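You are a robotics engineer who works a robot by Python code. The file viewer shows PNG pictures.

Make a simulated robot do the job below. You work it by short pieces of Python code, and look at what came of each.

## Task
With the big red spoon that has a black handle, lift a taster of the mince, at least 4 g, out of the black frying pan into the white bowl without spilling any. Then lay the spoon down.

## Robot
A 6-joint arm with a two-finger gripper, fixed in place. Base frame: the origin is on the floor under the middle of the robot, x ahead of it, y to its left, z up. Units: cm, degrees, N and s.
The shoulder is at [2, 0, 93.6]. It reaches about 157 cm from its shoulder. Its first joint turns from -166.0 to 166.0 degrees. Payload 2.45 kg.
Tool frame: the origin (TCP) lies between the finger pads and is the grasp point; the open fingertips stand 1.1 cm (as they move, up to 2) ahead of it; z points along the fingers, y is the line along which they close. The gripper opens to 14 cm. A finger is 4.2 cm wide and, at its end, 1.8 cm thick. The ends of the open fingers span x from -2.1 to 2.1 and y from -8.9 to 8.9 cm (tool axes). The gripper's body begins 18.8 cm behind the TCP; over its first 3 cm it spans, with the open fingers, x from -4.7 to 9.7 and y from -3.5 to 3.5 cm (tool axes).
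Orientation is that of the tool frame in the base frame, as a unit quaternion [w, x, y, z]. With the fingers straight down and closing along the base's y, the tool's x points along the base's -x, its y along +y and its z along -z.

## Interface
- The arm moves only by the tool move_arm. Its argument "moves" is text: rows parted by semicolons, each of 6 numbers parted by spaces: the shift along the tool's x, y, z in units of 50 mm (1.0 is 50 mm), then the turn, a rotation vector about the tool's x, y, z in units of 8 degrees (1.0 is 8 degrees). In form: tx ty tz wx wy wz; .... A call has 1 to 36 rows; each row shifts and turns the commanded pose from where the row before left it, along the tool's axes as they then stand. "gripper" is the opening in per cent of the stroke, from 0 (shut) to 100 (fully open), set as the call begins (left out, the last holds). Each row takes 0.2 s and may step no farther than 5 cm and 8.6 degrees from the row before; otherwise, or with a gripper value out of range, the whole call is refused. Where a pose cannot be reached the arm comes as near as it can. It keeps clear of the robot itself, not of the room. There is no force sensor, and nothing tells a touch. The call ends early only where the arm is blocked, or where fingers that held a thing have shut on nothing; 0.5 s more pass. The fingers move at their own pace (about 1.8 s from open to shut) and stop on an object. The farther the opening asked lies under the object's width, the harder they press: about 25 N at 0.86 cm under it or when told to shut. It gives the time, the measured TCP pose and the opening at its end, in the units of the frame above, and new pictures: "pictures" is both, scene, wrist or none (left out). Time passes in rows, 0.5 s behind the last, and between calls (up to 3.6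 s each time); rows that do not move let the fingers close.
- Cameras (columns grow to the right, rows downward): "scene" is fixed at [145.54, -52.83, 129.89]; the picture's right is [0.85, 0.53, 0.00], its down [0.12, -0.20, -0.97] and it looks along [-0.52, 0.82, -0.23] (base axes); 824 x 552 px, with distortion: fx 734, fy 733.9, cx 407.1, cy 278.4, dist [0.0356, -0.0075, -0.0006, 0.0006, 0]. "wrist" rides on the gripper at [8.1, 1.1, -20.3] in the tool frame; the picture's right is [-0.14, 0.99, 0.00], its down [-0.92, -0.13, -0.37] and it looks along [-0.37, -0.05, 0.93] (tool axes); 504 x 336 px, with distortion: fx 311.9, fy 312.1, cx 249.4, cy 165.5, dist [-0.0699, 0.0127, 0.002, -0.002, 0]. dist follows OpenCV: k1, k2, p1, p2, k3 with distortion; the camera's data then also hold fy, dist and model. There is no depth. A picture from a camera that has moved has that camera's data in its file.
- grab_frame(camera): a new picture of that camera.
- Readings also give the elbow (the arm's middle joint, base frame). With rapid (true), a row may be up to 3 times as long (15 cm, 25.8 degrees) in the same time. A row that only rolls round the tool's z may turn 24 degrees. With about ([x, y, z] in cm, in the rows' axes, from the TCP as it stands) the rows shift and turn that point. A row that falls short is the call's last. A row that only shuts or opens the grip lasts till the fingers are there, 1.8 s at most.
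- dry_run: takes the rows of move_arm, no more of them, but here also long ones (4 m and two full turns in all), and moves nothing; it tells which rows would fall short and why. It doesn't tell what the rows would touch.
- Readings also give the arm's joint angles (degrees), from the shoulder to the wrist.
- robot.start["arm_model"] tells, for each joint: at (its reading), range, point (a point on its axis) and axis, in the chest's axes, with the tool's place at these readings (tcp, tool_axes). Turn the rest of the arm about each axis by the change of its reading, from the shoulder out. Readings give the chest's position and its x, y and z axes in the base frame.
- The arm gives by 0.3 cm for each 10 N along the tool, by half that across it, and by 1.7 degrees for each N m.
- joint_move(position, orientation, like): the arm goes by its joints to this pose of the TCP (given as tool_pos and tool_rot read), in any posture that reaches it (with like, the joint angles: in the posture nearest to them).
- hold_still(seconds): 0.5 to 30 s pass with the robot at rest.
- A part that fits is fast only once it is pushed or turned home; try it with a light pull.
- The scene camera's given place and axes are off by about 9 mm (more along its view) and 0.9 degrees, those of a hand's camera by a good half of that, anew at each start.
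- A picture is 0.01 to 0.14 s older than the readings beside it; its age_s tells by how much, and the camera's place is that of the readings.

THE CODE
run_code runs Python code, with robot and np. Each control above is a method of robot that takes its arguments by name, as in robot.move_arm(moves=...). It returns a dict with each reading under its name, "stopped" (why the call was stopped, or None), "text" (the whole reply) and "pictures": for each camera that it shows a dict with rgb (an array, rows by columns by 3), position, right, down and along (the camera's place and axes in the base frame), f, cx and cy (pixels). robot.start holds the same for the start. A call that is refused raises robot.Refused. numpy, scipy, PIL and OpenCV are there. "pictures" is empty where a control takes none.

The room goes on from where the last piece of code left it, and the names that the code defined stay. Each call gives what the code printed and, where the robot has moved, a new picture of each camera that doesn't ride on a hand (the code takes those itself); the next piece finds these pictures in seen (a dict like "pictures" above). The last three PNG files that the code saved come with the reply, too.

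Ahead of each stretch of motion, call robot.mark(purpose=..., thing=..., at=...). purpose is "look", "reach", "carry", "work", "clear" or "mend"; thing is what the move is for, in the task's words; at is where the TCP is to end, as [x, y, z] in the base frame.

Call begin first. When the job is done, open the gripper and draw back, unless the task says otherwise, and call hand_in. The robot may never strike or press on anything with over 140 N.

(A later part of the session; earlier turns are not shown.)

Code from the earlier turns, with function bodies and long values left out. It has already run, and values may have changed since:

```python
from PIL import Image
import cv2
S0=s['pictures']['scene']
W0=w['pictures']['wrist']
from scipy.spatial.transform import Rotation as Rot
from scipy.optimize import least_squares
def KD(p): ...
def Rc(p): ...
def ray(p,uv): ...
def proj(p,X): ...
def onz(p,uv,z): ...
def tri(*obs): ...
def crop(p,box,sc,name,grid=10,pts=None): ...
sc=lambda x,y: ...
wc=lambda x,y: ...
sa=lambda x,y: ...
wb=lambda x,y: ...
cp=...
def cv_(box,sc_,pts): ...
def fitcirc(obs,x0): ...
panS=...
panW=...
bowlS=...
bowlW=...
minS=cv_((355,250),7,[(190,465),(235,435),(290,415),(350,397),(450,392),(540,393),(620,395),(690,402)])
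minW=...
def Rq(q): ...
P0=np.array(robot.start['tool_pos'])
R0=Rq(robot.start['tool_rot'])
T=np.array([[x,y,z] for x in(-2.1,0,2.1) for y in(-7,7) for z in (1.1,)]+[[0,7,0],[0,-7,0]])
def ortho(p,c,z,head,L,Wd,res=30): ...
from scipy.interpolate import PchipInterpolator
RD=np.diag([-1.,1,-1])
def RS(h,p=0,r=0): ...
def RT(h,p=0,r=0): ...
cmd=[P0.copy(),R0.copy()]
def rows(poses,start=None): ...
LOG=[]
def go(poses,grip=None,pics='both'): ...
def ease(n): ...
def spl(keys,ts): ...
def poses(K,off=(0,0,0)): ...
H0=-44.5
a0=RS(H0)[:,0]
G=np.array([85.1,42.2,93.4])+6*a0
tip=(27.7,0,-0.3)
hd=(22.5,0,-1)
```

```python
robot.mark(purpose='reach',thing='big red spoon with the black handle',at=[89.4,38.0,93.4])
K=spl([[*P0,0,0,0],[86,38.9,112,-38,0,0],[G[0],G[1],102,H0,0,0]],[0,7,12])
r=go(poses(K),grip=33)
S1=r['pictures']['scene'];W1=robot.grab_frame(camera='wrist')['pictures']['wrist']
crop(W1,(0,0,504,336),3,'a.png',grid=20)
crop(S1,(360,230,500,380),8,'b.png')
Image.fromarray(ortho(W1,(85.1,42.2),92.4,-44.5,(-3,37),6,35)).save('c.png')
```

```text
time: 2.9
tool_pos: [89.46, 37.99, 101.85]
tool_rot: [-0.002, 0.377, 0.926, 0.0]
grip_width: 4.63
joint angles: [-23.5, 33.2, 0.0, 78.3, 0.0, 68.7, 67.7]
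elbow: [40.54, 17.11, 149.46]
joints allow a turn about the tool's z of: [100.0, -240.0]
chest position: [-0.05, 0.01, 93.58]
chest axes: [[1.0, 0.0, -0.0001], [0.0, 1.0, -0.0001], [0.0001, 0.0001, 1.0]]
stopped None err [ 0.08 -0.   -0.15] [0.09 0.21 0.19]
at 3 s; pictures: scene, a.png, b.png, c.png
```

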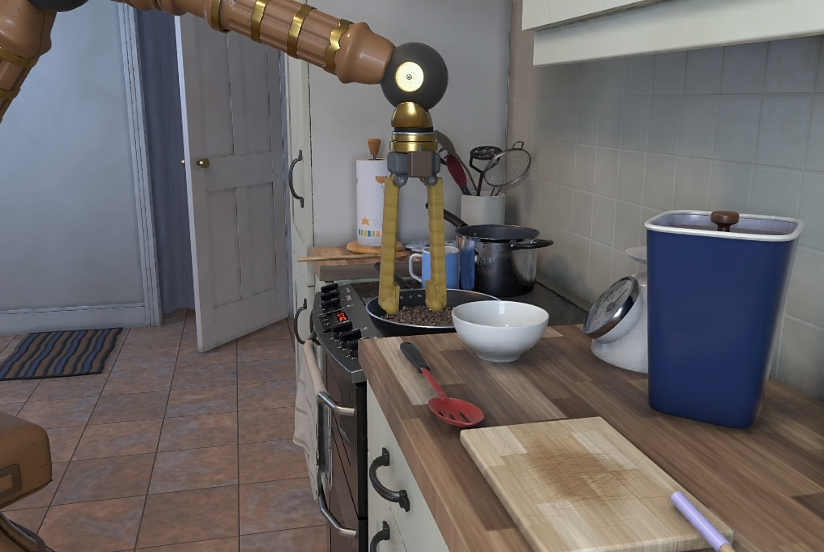

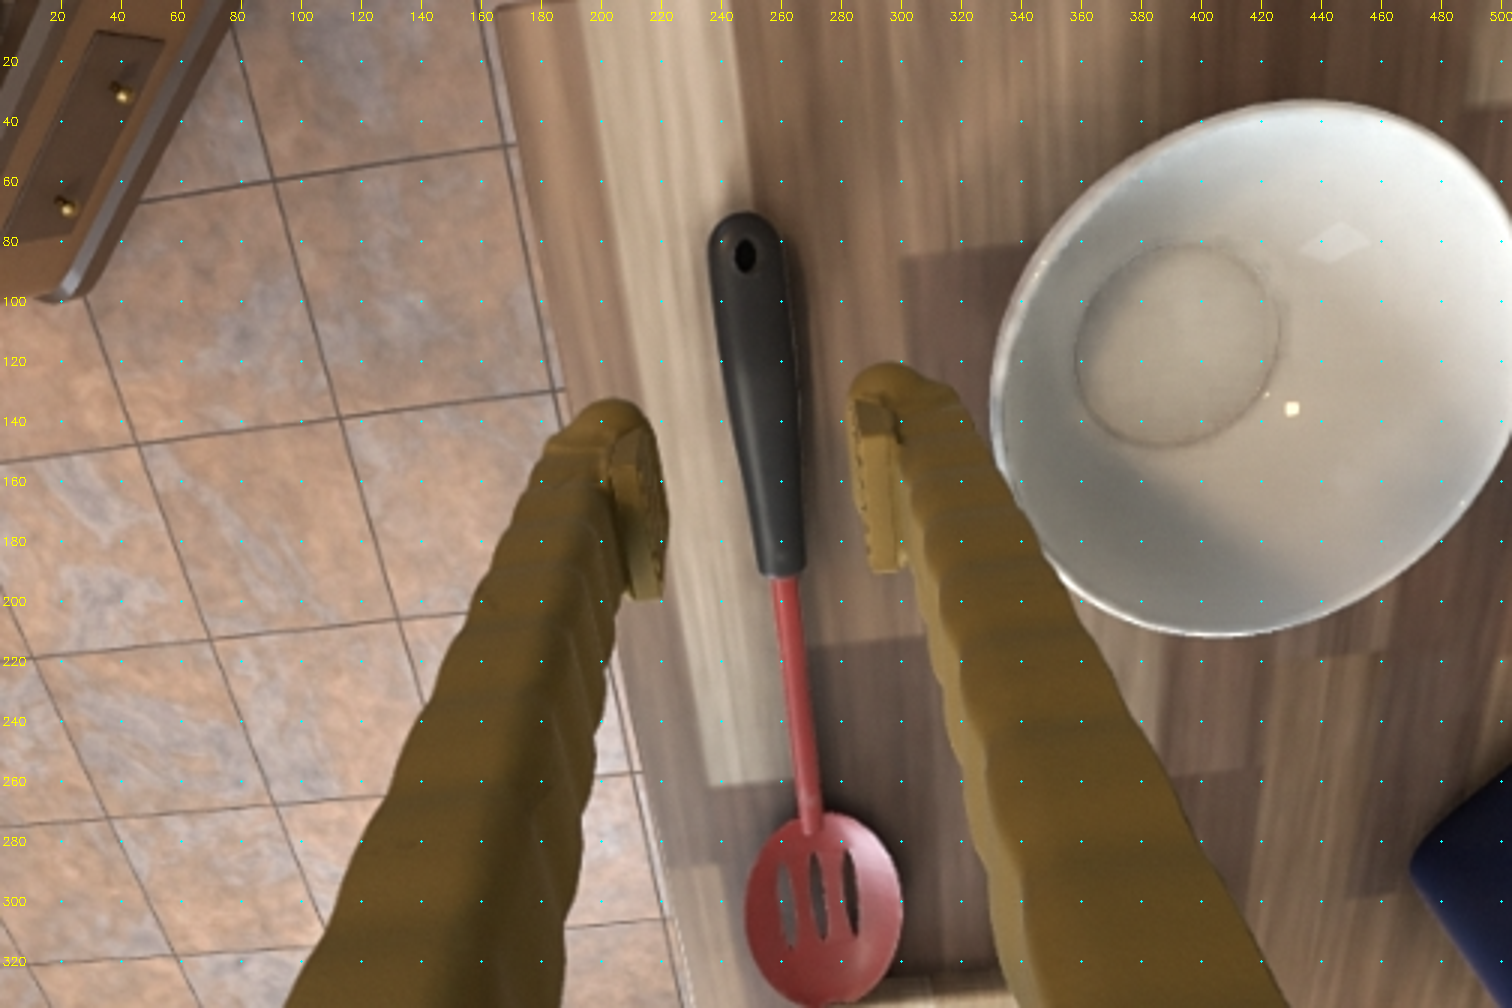

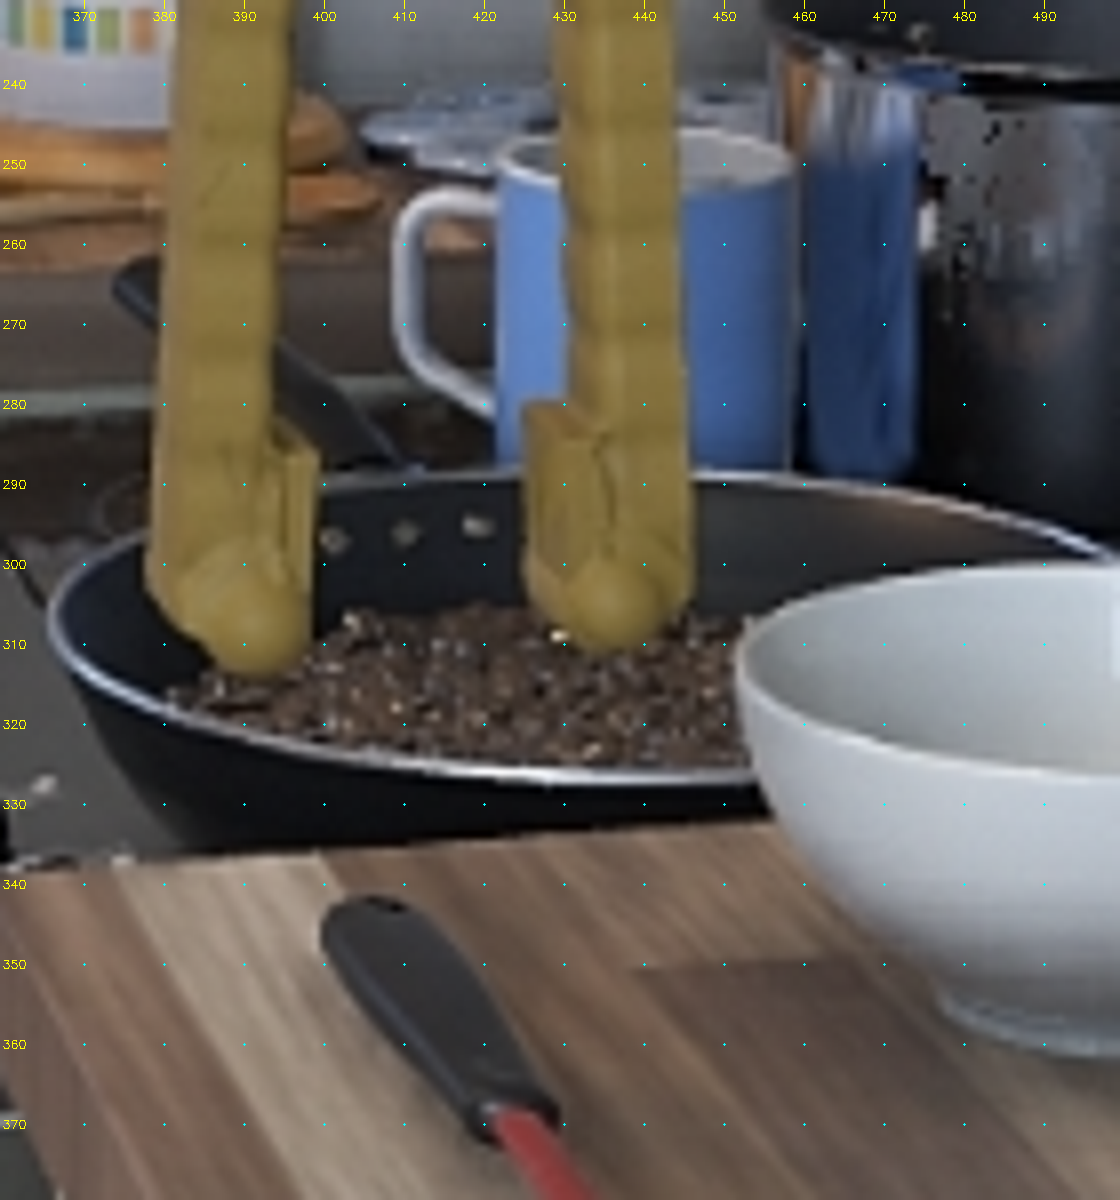

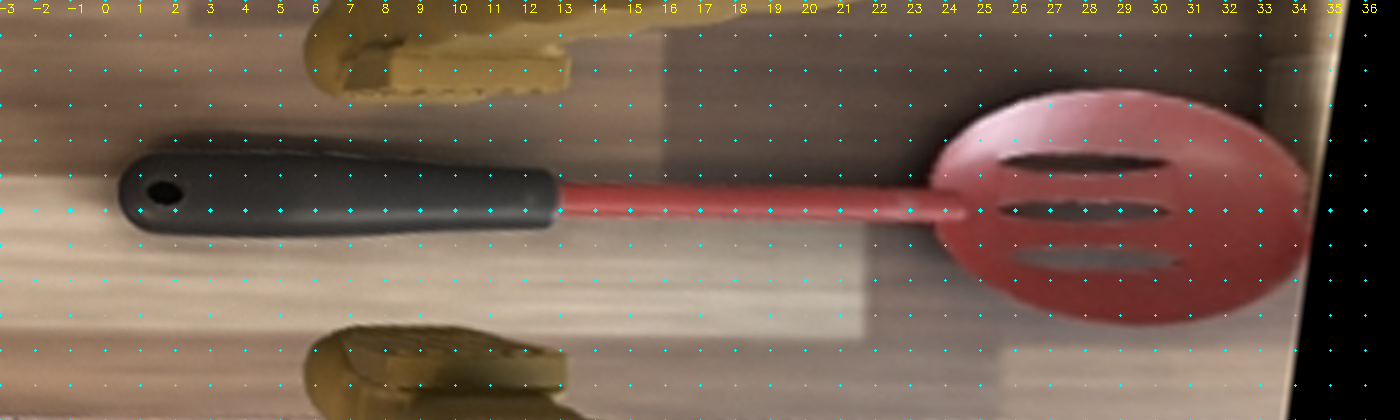

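```python
P1=np.array(r['tool_pos']);R1=Rq(r['tool_rot'])
crop(S1,(360,30,470,200),6,'a.png')
crop(W1,(170,60,330,215),7,'b.png')
crop(W1,(210,200,330,336),8,'c.png')
for p,P,R in((W0,P0,R0),(W1,P1,R1)): print(R.T@(p['position']-P),(R.T@Rc(p)).round(4))
```

```text
[  8.     1.14 -20.24] [[-0.1378 -0.9206 -0.3654]
 [ 0.9904 -0.129  -0.0485]
 [-0.0026 -0.3686  0.9296]]
[  8.04579158   1.0912706  -20.38199613] [[-1.378e-01 -9.198e-01 -3.675e-01]
 [ 9.904e-01 -1.283e-01 -5.050e-02]
 [-7.000e-04 -3.709e-01  9.286e-01]]
at 3 s; pictures: a.png, b.png, c.png
```

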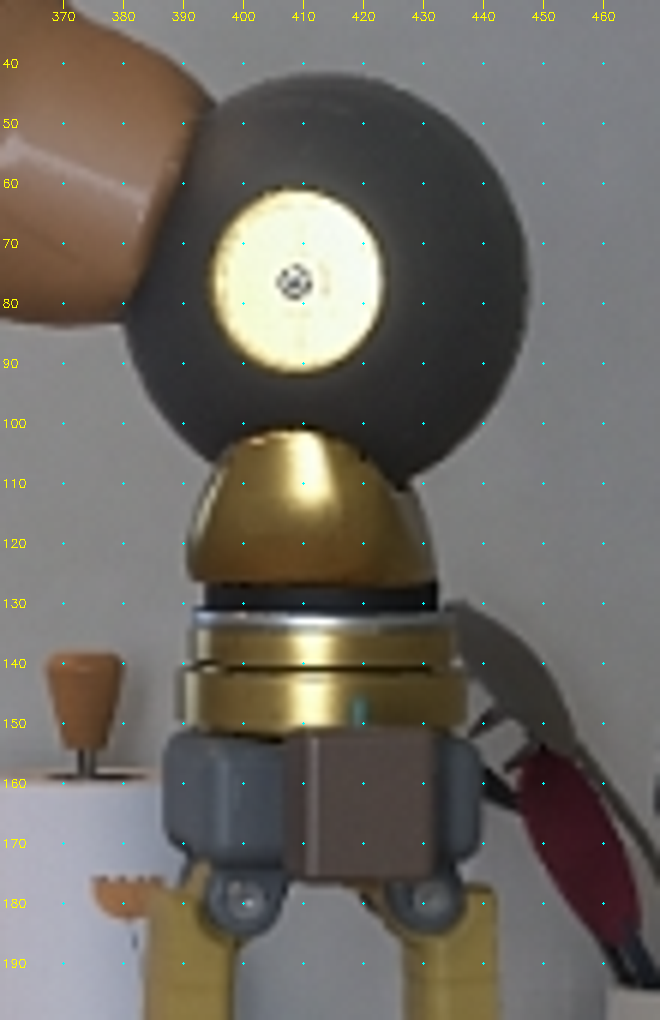

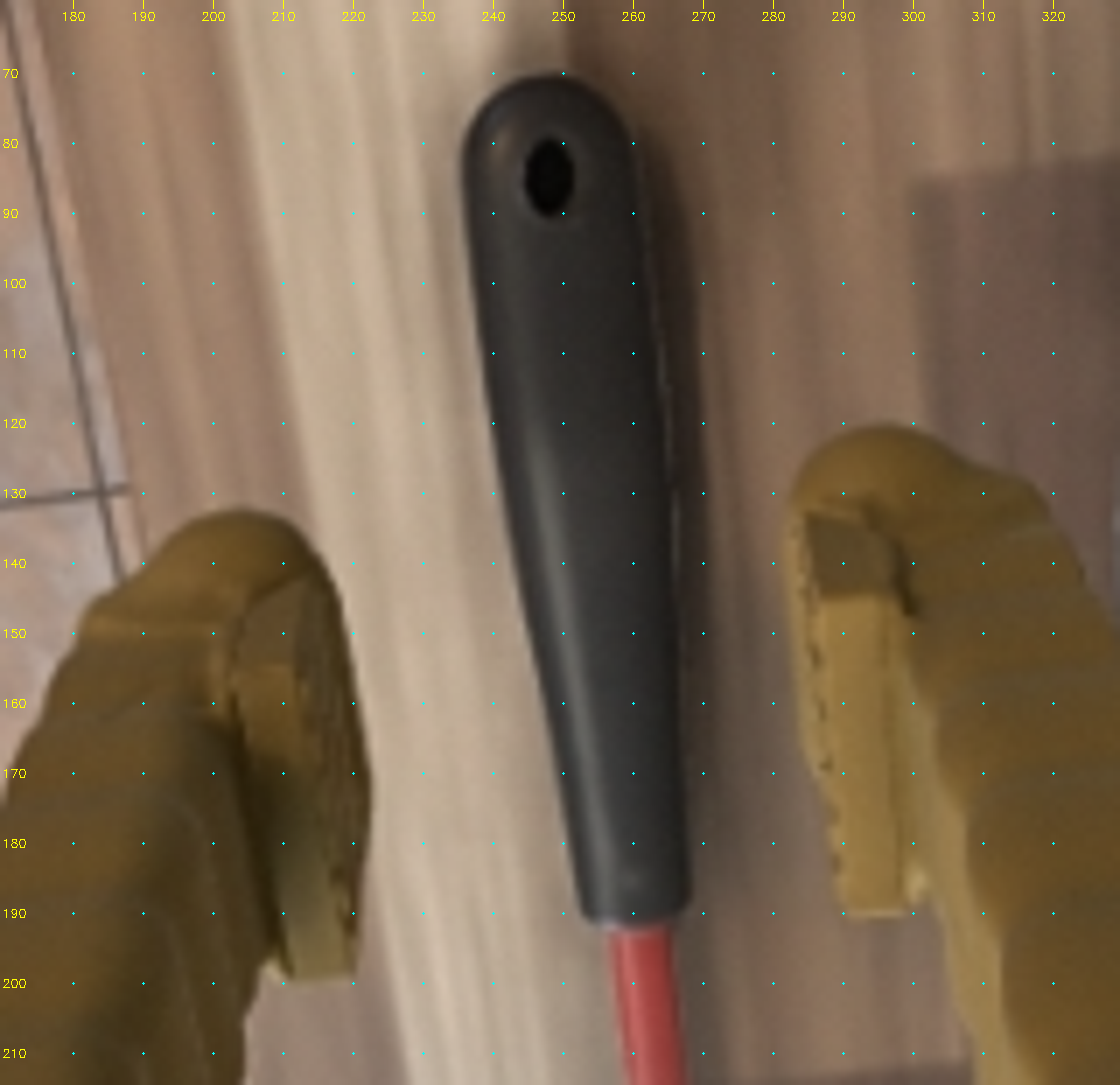

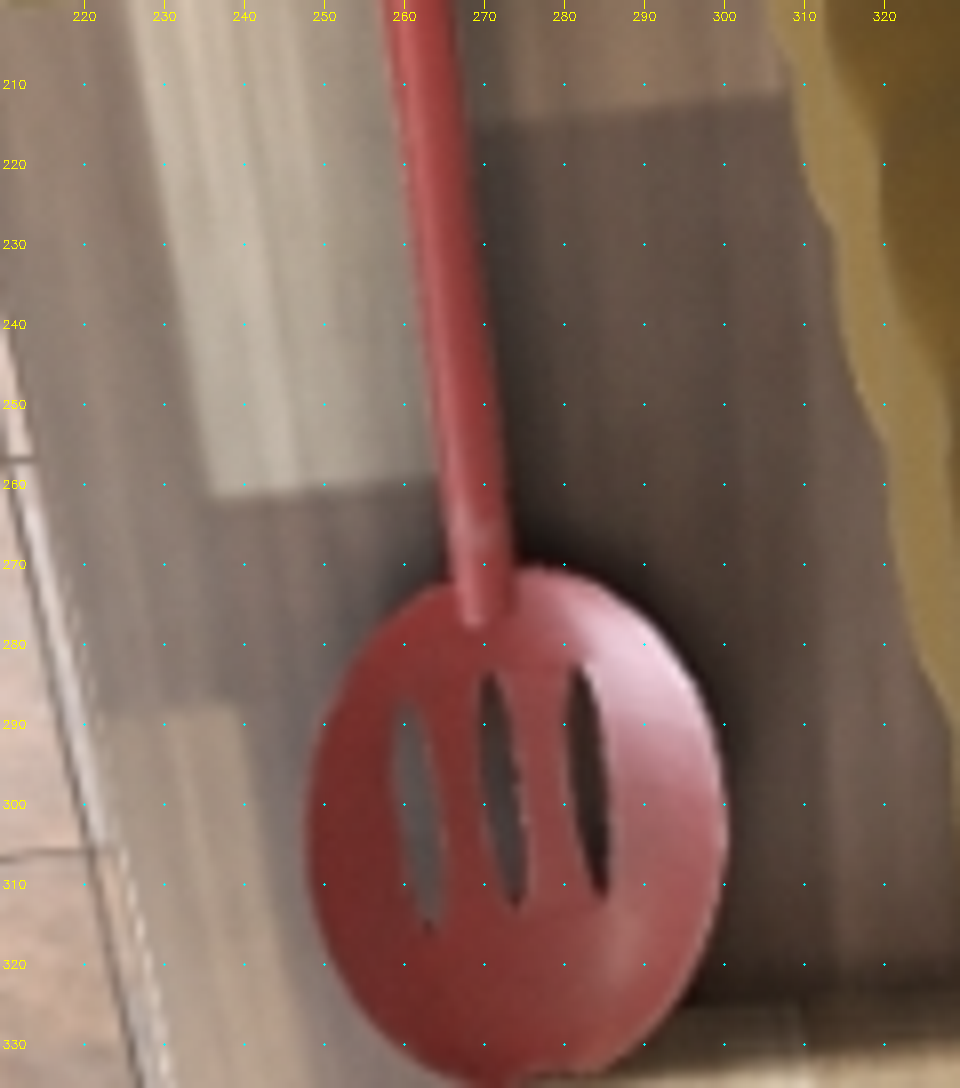

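```python
def corr(p,x):
    q=dict(p); R=Rc(p); U,_,V=np.linalg.svd(R); R=U@V
    q['position']=np.array(p['position'])+R@x[:3]; R2=R@Rot.from_rotvec(np.radians(x[3:6])).as_matrix()
    q['right'],q['down'],q['along']=R2.T; return q
w1=[(236,262),None,(299.5,85),(239,287),(192,0.5),None]
PTS=[({'S':a,'W0':b,**({'W1':c} if c else {})},True) for (a,b),c in zip(cp,w1)]
PTS+=[({'S':sa(520,163),'W0':wb(676,433),'W1':(248,85)},False),
 ({'S':sa(985,768),'W0':wb(262,946),'W1':(281.7,282.3)},False),
 ({'S':sa(893,782),'W0':wb(228,928),'W1':(270.3,283.3)},False),
 ({'W0':wb(201,1026),'W1':(285,312)},False),({'W0':wb(168,1008),'W1':(274.3,313.3)},False),
 ({'S':sc(402,332),'W0':wc(1287,172)},False),({'S':sc(358,337),'W0':wc(1257,157)},False),({'S':sc(447,327),'W0':wc(1313,194)},False),({'S':sc(108,712),'W0':wc(760,338)},False)]
VW={'W0':W0,'W1':W1}
def circres(p,c,pts):
    out=[]
    for uv in pts:
        X=onz(p,uv,c[2]); d=X[:2]-c[:2]; th=np.arctan2(d[1],d[0])
        q=proj(p,[[c[0]+c[3]*np.cos(t),c[1]+c[3]*np.sin(t),c[2]] for t in(th,th+.001)]); tg=q[1]-q[0]; tg/=np.linalg.norm(tg); e=np.array(uv)-q[0]; out.append(tg[0]*e[1]-tg[1]*e[0])
    return out
bowlW1=[wc(*u) for u in [(1310,103),(1200,128),(1090,205),(1020,310),(996,420),(1030,535),(1110,612),(1220,634),(1350,595),(1460,505),(1440,135)]]
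def BA(x):
    cams={'S':corr(S0,x[:6])}
    for i,k in enumerate(VW): cams[k]=corr(corr(VW[k],x[6:12]),x[12+6*i:18+6*i])
    r=list(x[:6]/[.5,.5,.8,.5,.5,.5])+list(x[6:12]/[.3,.3,.45,.3,.3,.3])+list(x[12:24]/.07)
    zc=x[24]; y0,y1,z1,xe=x[25:29]; bw=x[29:33]; X=x[33:].reshape(-1,3)
    r+=[(y0-8)/.15,(y1-3.3)/.15,(z1-1.05)/.1,(xe-1.2)/.1]
    for (ob,pl),Xi in zip(PTS,X):
        for k,uv in ob.items(): r+=list((proj(cams[k],Xi)[0]-uv)/.6)
        if pl: r.append((Xi[2]-zc)/.03)
    S=cams['S']
    r+=list(((proj(S,P1+np.array([[-xe,-y1,z1],[-xe,y1,z1],[0,0,-32]])@R1.T)-[(390.8,307.5),(436,304.4),(413.5,76.5)])/.7).ravel())
    r+=list(((proj(S,P0+np.array([[-xe,-y0,.2],[-xe,y0,.2]])@R0.T)-[(299.3,156.3),(360.2,150.3)])/.9).ravel())
    r+=list(((proj(cams['W1'],P1+np.array([[xe,-y1,z1],[xe,y1,z1]])@R1.T)-[(204.5,145.5),(295.5,133.3)])/1.5).ravel())
    r+=list(((proj(cams['W0'],P0+np.array([[xe,-y0,.2],[xe,y0,.2]])@R0.T)-[(139,157.8),(363.5,128.3)])/1.5).ravel())
    r+=list(np.array(circres(S,bw,bowlS)+circres(cams['W0'],bw,bowlW)+circres(cams['W1'],bw,bowlW1))/.8)
    return np.array(r)
allc={'S':S0,**VW}
x0=np.r_[np.zeros(24),91.3,8,3.3,1.05,1.2,99.2,47.7,98.2,7.3,np.ravel([tri(*[(allc[k],uv) for k,uv in ob.items()])[0] for ob,_ in PTS])]
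res=least_squares(BA,x0); x=res.x; sd=np.sqrt(np.diag(np.linalg.inv(res.jac.T@res.jac)))
np.set_printoptions(suppress=True,precision=2,linewidth=150)
print(x[:12],x[12:24],'\nzc',x[24],sd[24],x[25:29],'bowl',x[29:33]); print(x[33:].reshape(-1,3)); print(res.fun)
XS,XW=x[:6].copy(),x[6:12].copy()
Sc=corr(S0,XS);W0c=corr(corr(W0,XW),x[12:18]);W1c=corr(corr(W1,XW),x[18:24])
print('pan',fitcirc([(Sc,panS),(W0c,panW)],[76,64,92,13]),'mince',fitcirc([(Sc,minS),(W0c,minW)],[76,64,88,11]))
print('junction',tri((Sc,(424.5,368.5)),(W1c,(261,192))),'neck',tri((Sc,(444,399.5)),(W1c,(269.8,277.5))))
```

```text
[-0.05 -0.19 -0.39  0.08  0.15 -0.01 -0.19  0.31 -0.29 -0.22  0.01 -0.16] [-0.03  0.02  0.01 -0.01 -0.01 -0.04  0.02 -0.   -0.02 -0.    0.01  0.04] 
zc 91.82165578511736 0.1203604042612633 [8.   3.41 1.04 1.2 ] bowl [99.55 47.54 98.68  7.38]
[[ 98.55  23.39  91.82]
 [100.69  34.16  91.82]
 [ 90.73  44.01  91.83]
 [101.25  20.42  91.82]
 [ 78.2   43.79  91.82]
 [ 81.26  47.24  91.82]
 [ 86.67  41.08  93.31]
 [104.86  24.46  92.17]
 [103.92  23.44  92.12]
 [107.88  21.49  92.82]
 [106.82  20.59  92.95]
 [ 67.46  72.71  91.26]
 [ 66.47  70.94  91.32]
 [ 68.77  74.2   91.34]
 [ 74.14  42.95  85.29]]
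[-0.1  -0.38 -0.48  0.17  0.29 -0.02 -0.63  1.05 -0.64 -0.74  0.04 -0.53 -0.41  0.28  0.16 -0.12 -0.16 -0.63  0.26 -0.03 -0.26 -0.05  0.17  0.5
  0.03  0.74 -0.11  0.04  0.02  0.11 -0.8   0.17  0.31 -0.51  0.11 -0.29  0.2   0.32  0.31  0.02  0.29  0.23 -0.62 -0.8   0.31 -0.02  0.16 -0.15
 -0.4  -0.46  0.41  0.22 -0.18 -0.19 -0.31  0.37 -0.43  1.38 -0.16 -0.64 -0.07 -0.28 -0.02  0.19  0.25 -0.03 -0.    0.   -0.53  0.15  0.15 -0.24
 -0.03  0.16  1.44 -0.99 -0.3   1.05 -0.36  0.16  1.27 -1.43  0.25  1.25 -0.24  1.14 -0.27 -0.66 -0.28  1.22 -0.28 -0.71 -0.22  0.1   0.13  0.14
  0.14 -0.06 -0.08 -0.09 -0.09  0.04  0.05  0.05  0.5  -0.09 -0.41 -0.38  1.39 -0.14  0.    0.34 -0.34  0.45 -0.18 -0.96 -0.33 -0.14 -0.58 -0.11
  0.36 -0.04 -0.41  0.08 -0.29  0.34 -0.33 -0.41 -0.17  0.26  0.56  0.09 -0.87  0.11  0.29  0.3   0.35  0.31 -0.38 -0.47 -0.44  0.29  0.25  0.02
 -0.02  0.21  0.31  0.06 -0.54 -0.41 -0.23  0.02 -0.65 -0.89 -0.35  0.72  0.    1.3   0.46 -1.52 -1.1   2.25]
pan (array([78.17, 65.5 , 92.39, 13.59]), np.float64(0.6)) mince (array([78.08, 65.46, 89.33, 11.54]), np.float64(0.58))
junction (array([94.59, 33.11, 93.02]), [0.01, 0.01]) neck (array([102.59,  24.74,  93.  ]), [0.06, 0.06])
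at 3 s; pictures: none, as the robot has not moved
```

```python
rimS=[sa(*u) for u in [(703,708),(725,672),(780,653),(920,655),(1020,675),(1120,718),(1185,770),(1204,820),(1175,860),(1100,887),(1040,892),(950,878),(850,843),(770,795),(720,750)]]
rimW0=[wb(*u) for u in [(250,881),(200,890),(150,918),(110,965),(89,1020),(97,1065),(160,1094),(215,1083),(270,1043),(305,990),(314,945),(300,905)]]
rimW1=cv_((210,200),8,[(540,566),(620,597),(690,680),(727,820),(705,950),(650,1035),(400,1050),(335,960),(305,830),(325,705),(380,620),(430,587)])
def ell(x,n=720):
    t=np.linspace(0,2*np.pi,n); return x[:3]+np.c_[x[6]*np.cos(t),x[7]*np.sin(t),x[8]*np.cos(t)**2]@RS(*x[3:6]).T
def curveres(p,X,pts):
    c=proj(p,X);r=[]
    for uv in pts:
        i=np.argmin(((c[:-1]-uv)**2).sum(1)); tg=c[i+1]-c[i]; tg/=np.linalg.norm(tg); e=np.array(uv)-c[i]; r.append(tg[0]*e[1]-tg[1]*e[0])
    return r
e=least_squares(lambda x:curveres(Sc,ell(x),rimS)+curveres(W0c,ell(x),rimW0)+curveres(W1c,ell(x),rimW1)+[x[8]/.3],[105.7,21.9,93.3,-45,-4,0,5.2,3.3,0.01],diff_step=1e-4)
print(e.x,np.std(e.fun)); E0=e.x
Image.fromarray(np.vstack([ortho(W1c,(85.6,42.15),92.6,-45.2,(-3,37),6,35),ortho(W0c,(85.6,42.15),92.6,-45.2,(-3,37),6,35)])).save('c.png')
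crop(Sc,(415,385,495,435),14,'a.png',pts=proj(Sc,ell(e.x,60)))
print(((x[33:].reshape(-1,3)[6:11]-E0[:3])@RS(*E0[3:6])))
```

```text
[105.61  22.06  93.44 -44.87  -4.33  -5.76   5.12   3.29  -0.11] 0.37590032117170646
[[-26.77  -0.07   1.9 ]
 [ -2.31   1.28  -0.97]
 [ -2.26  -0.1   -1.17]
 [  1.96   1.27  -0.65]
 [  1.86  -0.12  -0.65]]
at 3 s; pictures: c.png, a.png
```

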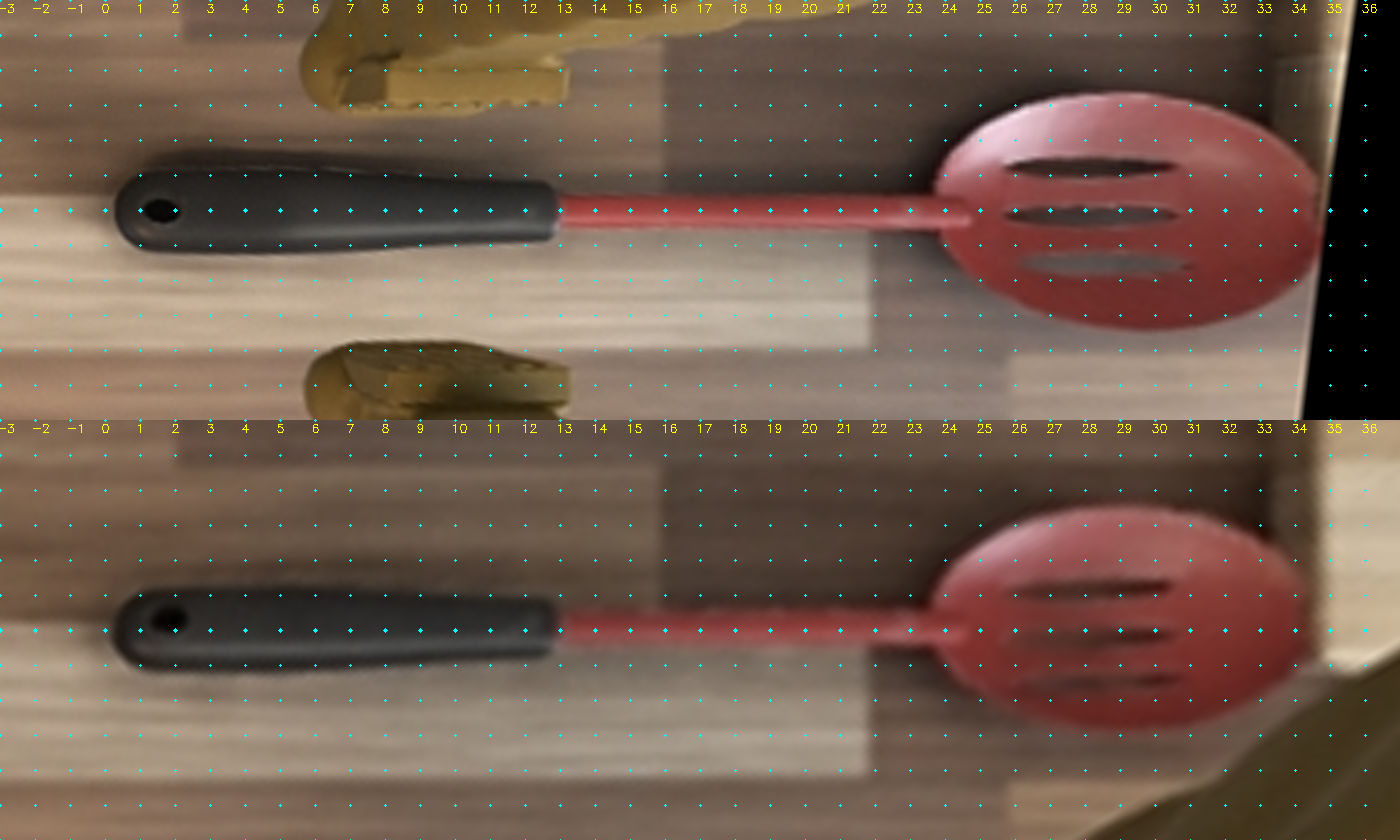

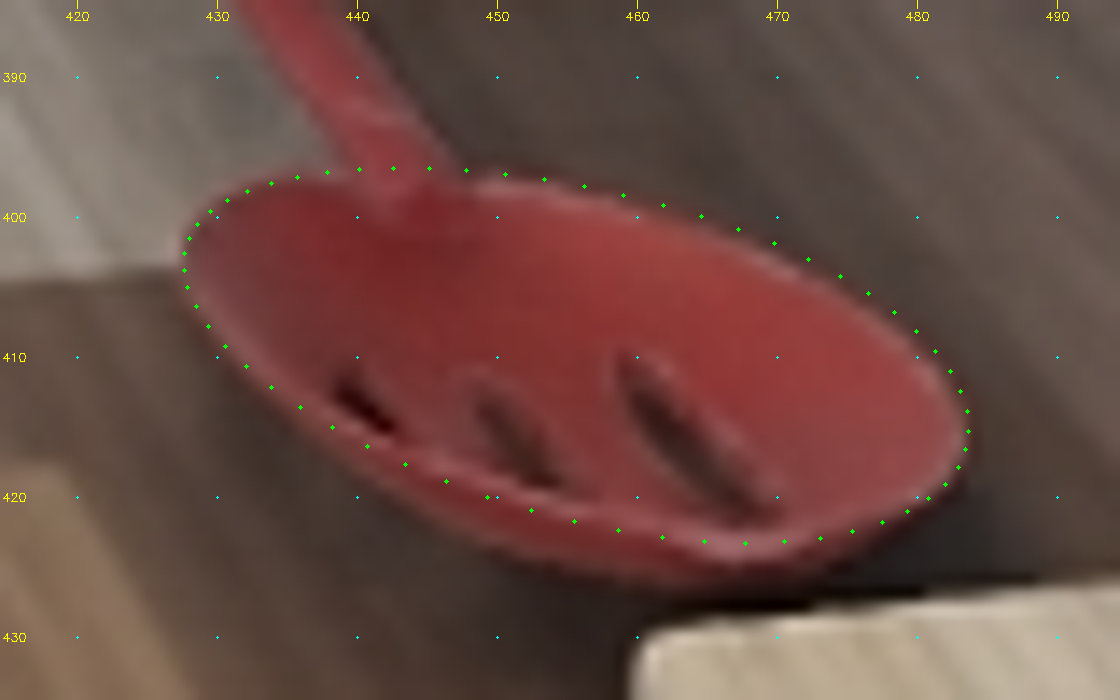

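```python
H0=-45.2; a0=RS(H0)[:,0]; G=np.array([85.6,42.15,93.92])+5.4*a0; print(G)
robot.mark(purpose='reach',thing='big red spoon with the black handle',at=G.round(1).tolist())
K=spl([[*cmd[0],-44.5,0,0],[*G,H0,0,0]],[0,6])
r=go(poses(K))
S2=corr(r['pictures']['scene'],XS);W2=corr(r['pictures']['wrist'],XW)
crop(W2,(0,0,504,336),3,'a.png',grid=20)
crop(S2,(370,315,470,390),12,'b.png')
```

```text
[89.41 38.32 93.92]
time: 4.3
tool_pos: [89.28, 38.4, 93.95]
tool_rot: [-0.001, 0.384, 0.923, -0.001]
grip_width: 4.6
joint angles: [-23.7, 35.6, 0.0, 82.6, 0.1, 61.9, 68.9]
elbow: [43.11, 18.01, 147.84]
joints allow a turn about the tool's z of: [100.0, -240.0]
chest position: [-0.05, 0.01, 93.58]
chest axes: [[1.0, 0.0, 0.0], [0.0, 1.0, -0.0001], [0.0, 0.0001, 1.0]]
stopped None err [-0.13  0.08  0.03] [-0.06  0.15  0.02]
at 4 s; pictures: scene, a.png, b.png
```

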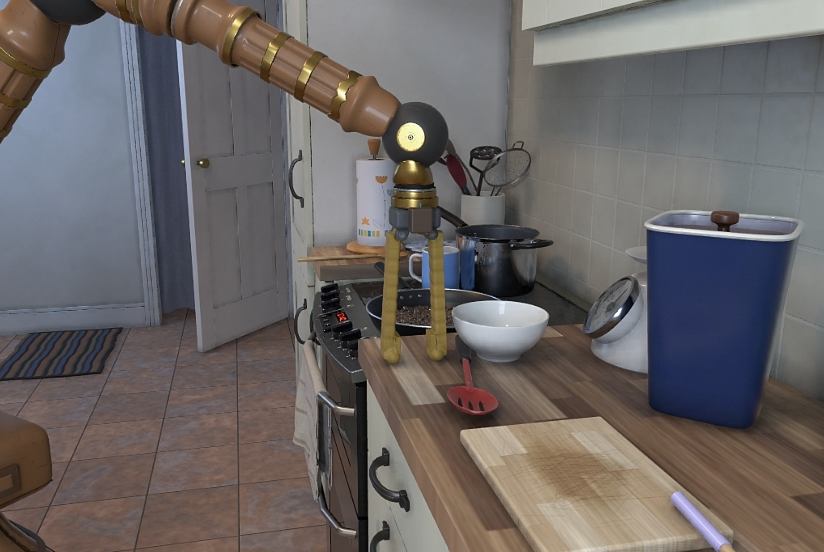

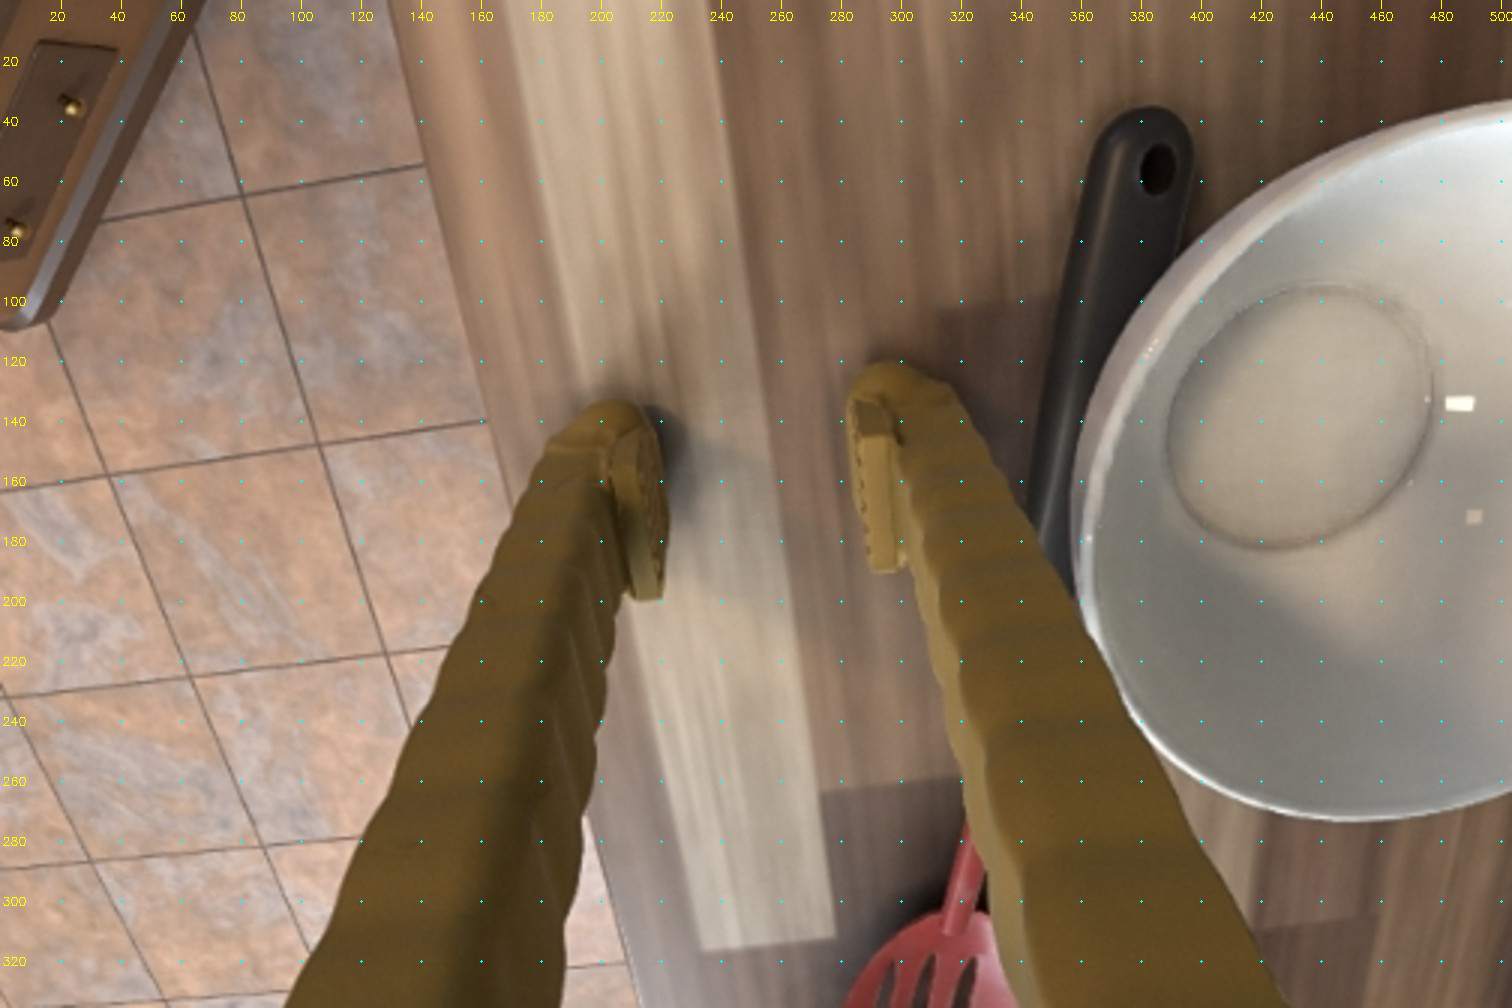

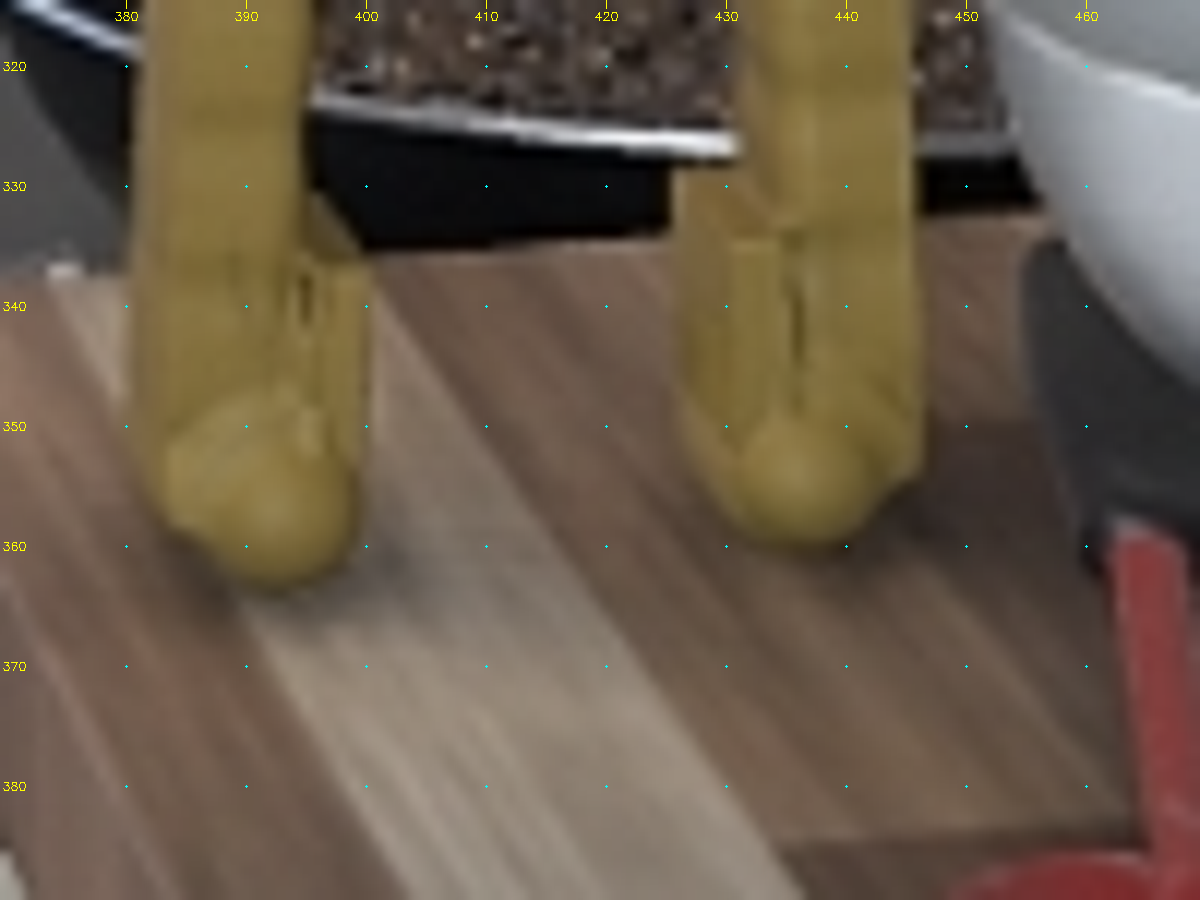

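```python
S3=corr(robot.grab_frame(camera='scene')['pictures']['scene'],XS);W3=corr(robot.grab_frame(camera='wrist')['pictures']['wrist'],XW)
def circ(c,n=60):
    t=np.linspace(0,2*np.pi,n); return np.c_[c[0]+c[3]*np.cos(t),c[1]+c[3]*np.sin(t),np.full(n,c[2])]
BW=x[29:33].copy(); PAN=np.array([78.17,65.5,92.39,13.59])
crop(W3,(250,0,504,336),3,'a.png',grid=20,pts=proj(W3,circ(BW)))
crop(S3,(420,290,560,430),8,'b.png',pts=proj(S3,circ(BW)))
Image.fromarray(ortho(W3,(89.6,46.15),92.6,-45.2,(-6,34),13,35)).save('c.png')
for W in (W2,W3):
    h=onz(W,wc(1158,168),93.3); n=onz(W,wc(953,932),93.0); print(h,n,np.linalg.norm(h-n),np.degrees(np.arctan2(*(n-h)[[1,0]])))
print(np.abs(W2['rgb'].astype(float)-W3['rgb']).mean())
```

```text
[92.13 49.46 93.3 ] [103.57  29.95  93.  ] 22.61942538512803 -59.61915177735607
[92.13 49.46 93.3 ] [103.57  29.95  93.  ] 22.61942538512803 -59.61915177735607
8.419857410556816
at 4 s; pictures: a.png, b.png, c.png
```

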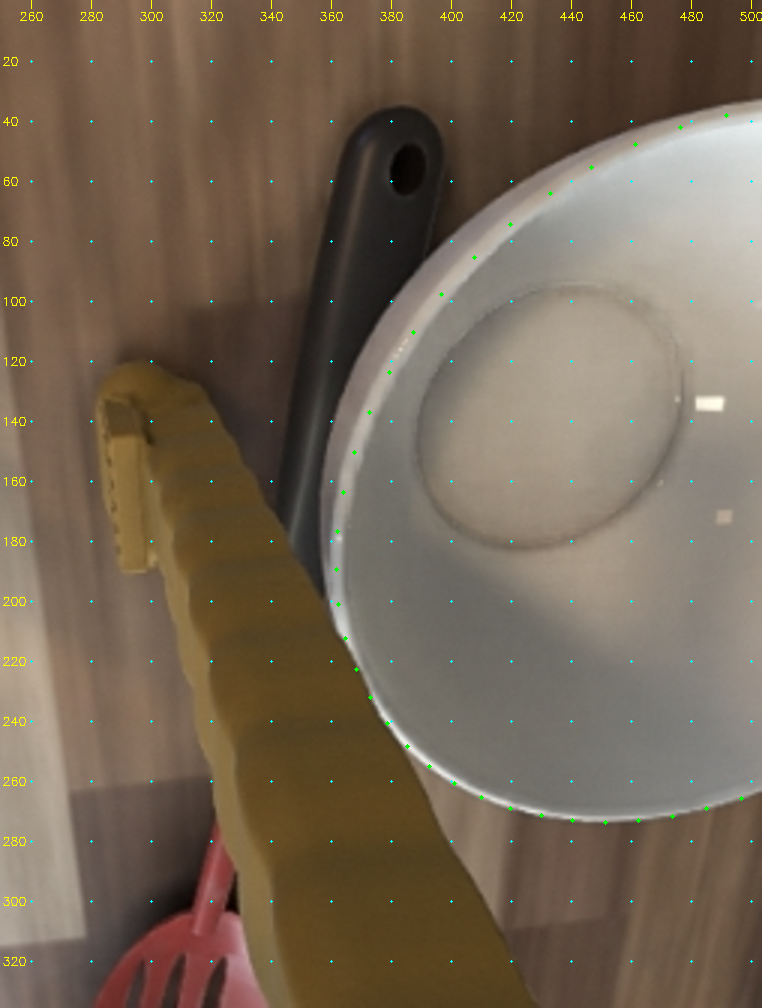

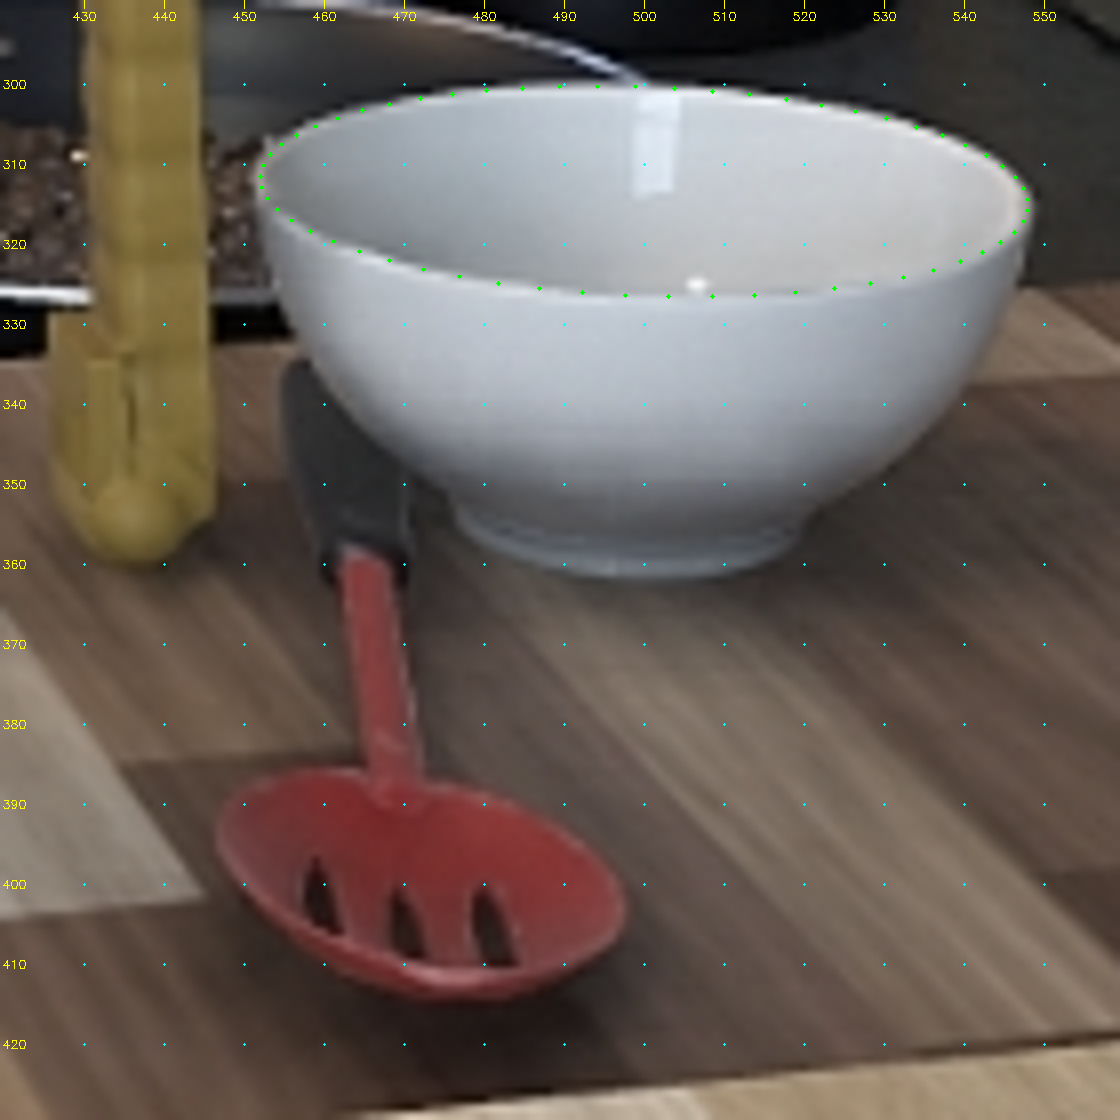

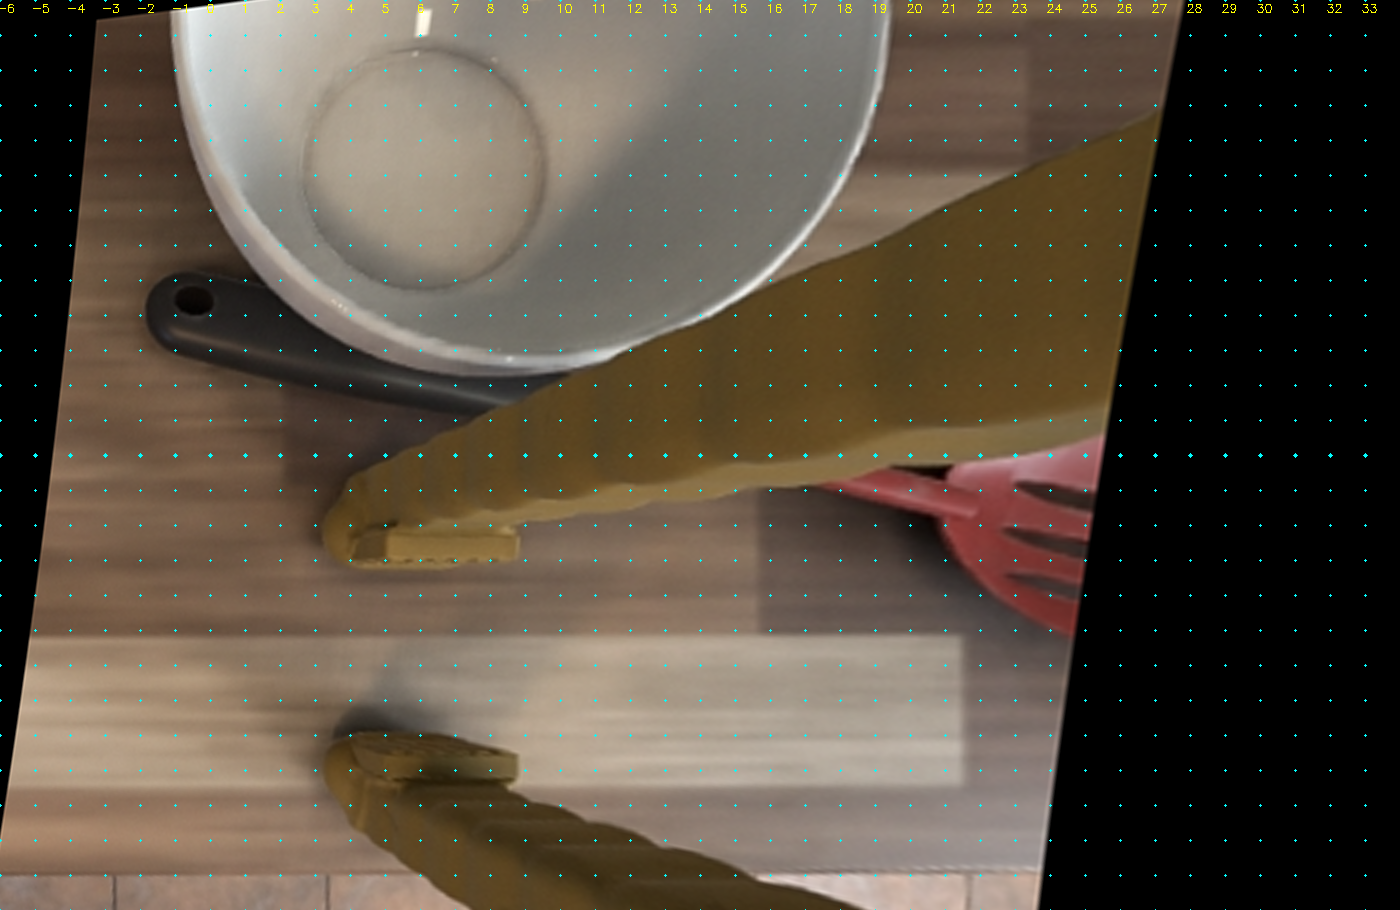

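```python
h=onz(W3,wc(1158,168),93.3); n=tri((S3,(469,389.5)),(W3,wc(953,932))); j=onz(S3,(465.2,358),93.02); print(h,n,j)
rim3=cv_((420,290),8,[(217,830),(240,795),(290,772),(340,767),(460,785),(540,815),(600,860),(625,905),(600,950),(540,976),(470,980),(400,968),(320,935),(250,885)])
e=least_squares(lambda y:curveres(S3,ell(np.r_[y[0],y[1],E0[2],y[2],E0[4],y[3],E0[6:]]),rim3)+[(y[2]+59.2)/.5],[105.6,26.4,-59,-6],diff_step=1e-4); print(e.x,np.std(e.fun))
H1=-59.2; a1=RS(H1)[:,0]; s1=RS(H1)[:,1]
O1=h-1.5*a1-0.05*s1
for q in (n[0],j,np.r_[e.x[:2],93.4]): print((q-O1)@a1,(q-O1)@s1)
G2=O1+17.5*a1; G2[2]=93.9; print(G2)
def fing(w):
    return np.array([[xx,sg*yy,zz] for xx in np.linspace(-2.1,2.1,5) for sg in(-1,1) for yy in(w/2,w/2+1.3,w/2+2.6) for zz in np.linspace(-18,1,20)])
def bowlclr(L,w):
    out=[]
    for P,R in L:
        X=P+fing(w)@R.T; d=np.hypot(*(X[:,:2]-BW[:2]).T)-7.55; out.append(np.min(np.where(X[:,2]>BW[2],np.hypot(np.maximum(d,0),X[:,2]-BW[2]),d)))
    return np.array(out)
K=spl([[*cmd[0],H0,0,0],[92.5,35.2,96.6,-49,0,0],[97.5,34.2,97.6,-56,0,0],[G2[0],G2[1],96.8,H1,0,0]],[0,3,6,9])
print(bowlclr(poses(K),4.6),bowlclr(poses(K),3.1))
```

```text
[92.13 49.46 93.3 ] (array([103.59,  29.84,  92.87]), [0.08, 0.08]) [97.46 40.27 93.02]
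[105.76  26.33 -59.2   -8.16] 0.19550546500921243
24.223260044889127 -0.1545987443151087
12.122776185160449 -0.08008825113751927
28.354107990619312 -0.08732424832570455
[100.28  35.69  93.9 ]
[1.37 1.42 1.35 1.08 1.1  1.35 1.28 1.03 0.92] [2.12 2.16 2.07 1.73 1.62 1.73 1.54 1.17 1.  ]
at 4 s; pictures: none, as the robot has not moved
```

```python
G2=G2-0.08*s1
robot.mark(purpose='mend',thing='big red spoon with the black handle',at=G2.round(1).tolist())
K=spl([[*cmd[0],H0,0,0],[92.5,35.2,96.4,-49,0,0],[97.8,34.3,97.5,-56,0,0],[G2[0],G2[1],96.6,H1,0,0],[*G2,H1,0,0]],[0,3,6,9,13])
print(bowlclr(poses(K),3.2))
r=go(poses(K),grip=23)
S4=corr(r['pictures']['scene'],XS);W4=corr(r['pictures']['wrist'],XW)
crop(W4,(0,0,504,336),3,'a.png',grid=20)
crop(S4,(420,330,520,425),11,'b.png')
```

```text
[2.08 2.14 2.02 1.61 1.46 1.61 1.49 1.16 1.   1.   1.   1.   1.  ]
time: 7.3
tool_pos: [100.19, 35.54, 94.03]
tool_rot: [0.0, 0.492, 0.871, 0.002]
grip_width: 3.25
joint angles: [-19.9, 43.2, 0.0, 68.0, 0.2, 68.8, 78.9]
elbow: [50.24, 17.63, 141.41]
joints allow a turn about the tool's z of: [90.0, -250.0]
chest position: [-0.05, 0.01, 93.58]
chest axes: [[1.0, 0.0, -0.0001], [0.0, 1.0, -0.0001], [0.0001, 0.0001, 1.0]]
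stopped None err [-0.02 -0.11  0.13] [ 0.2  -0.11  0.28]
at 7 s; pictures: scene, a.png, b.png
```

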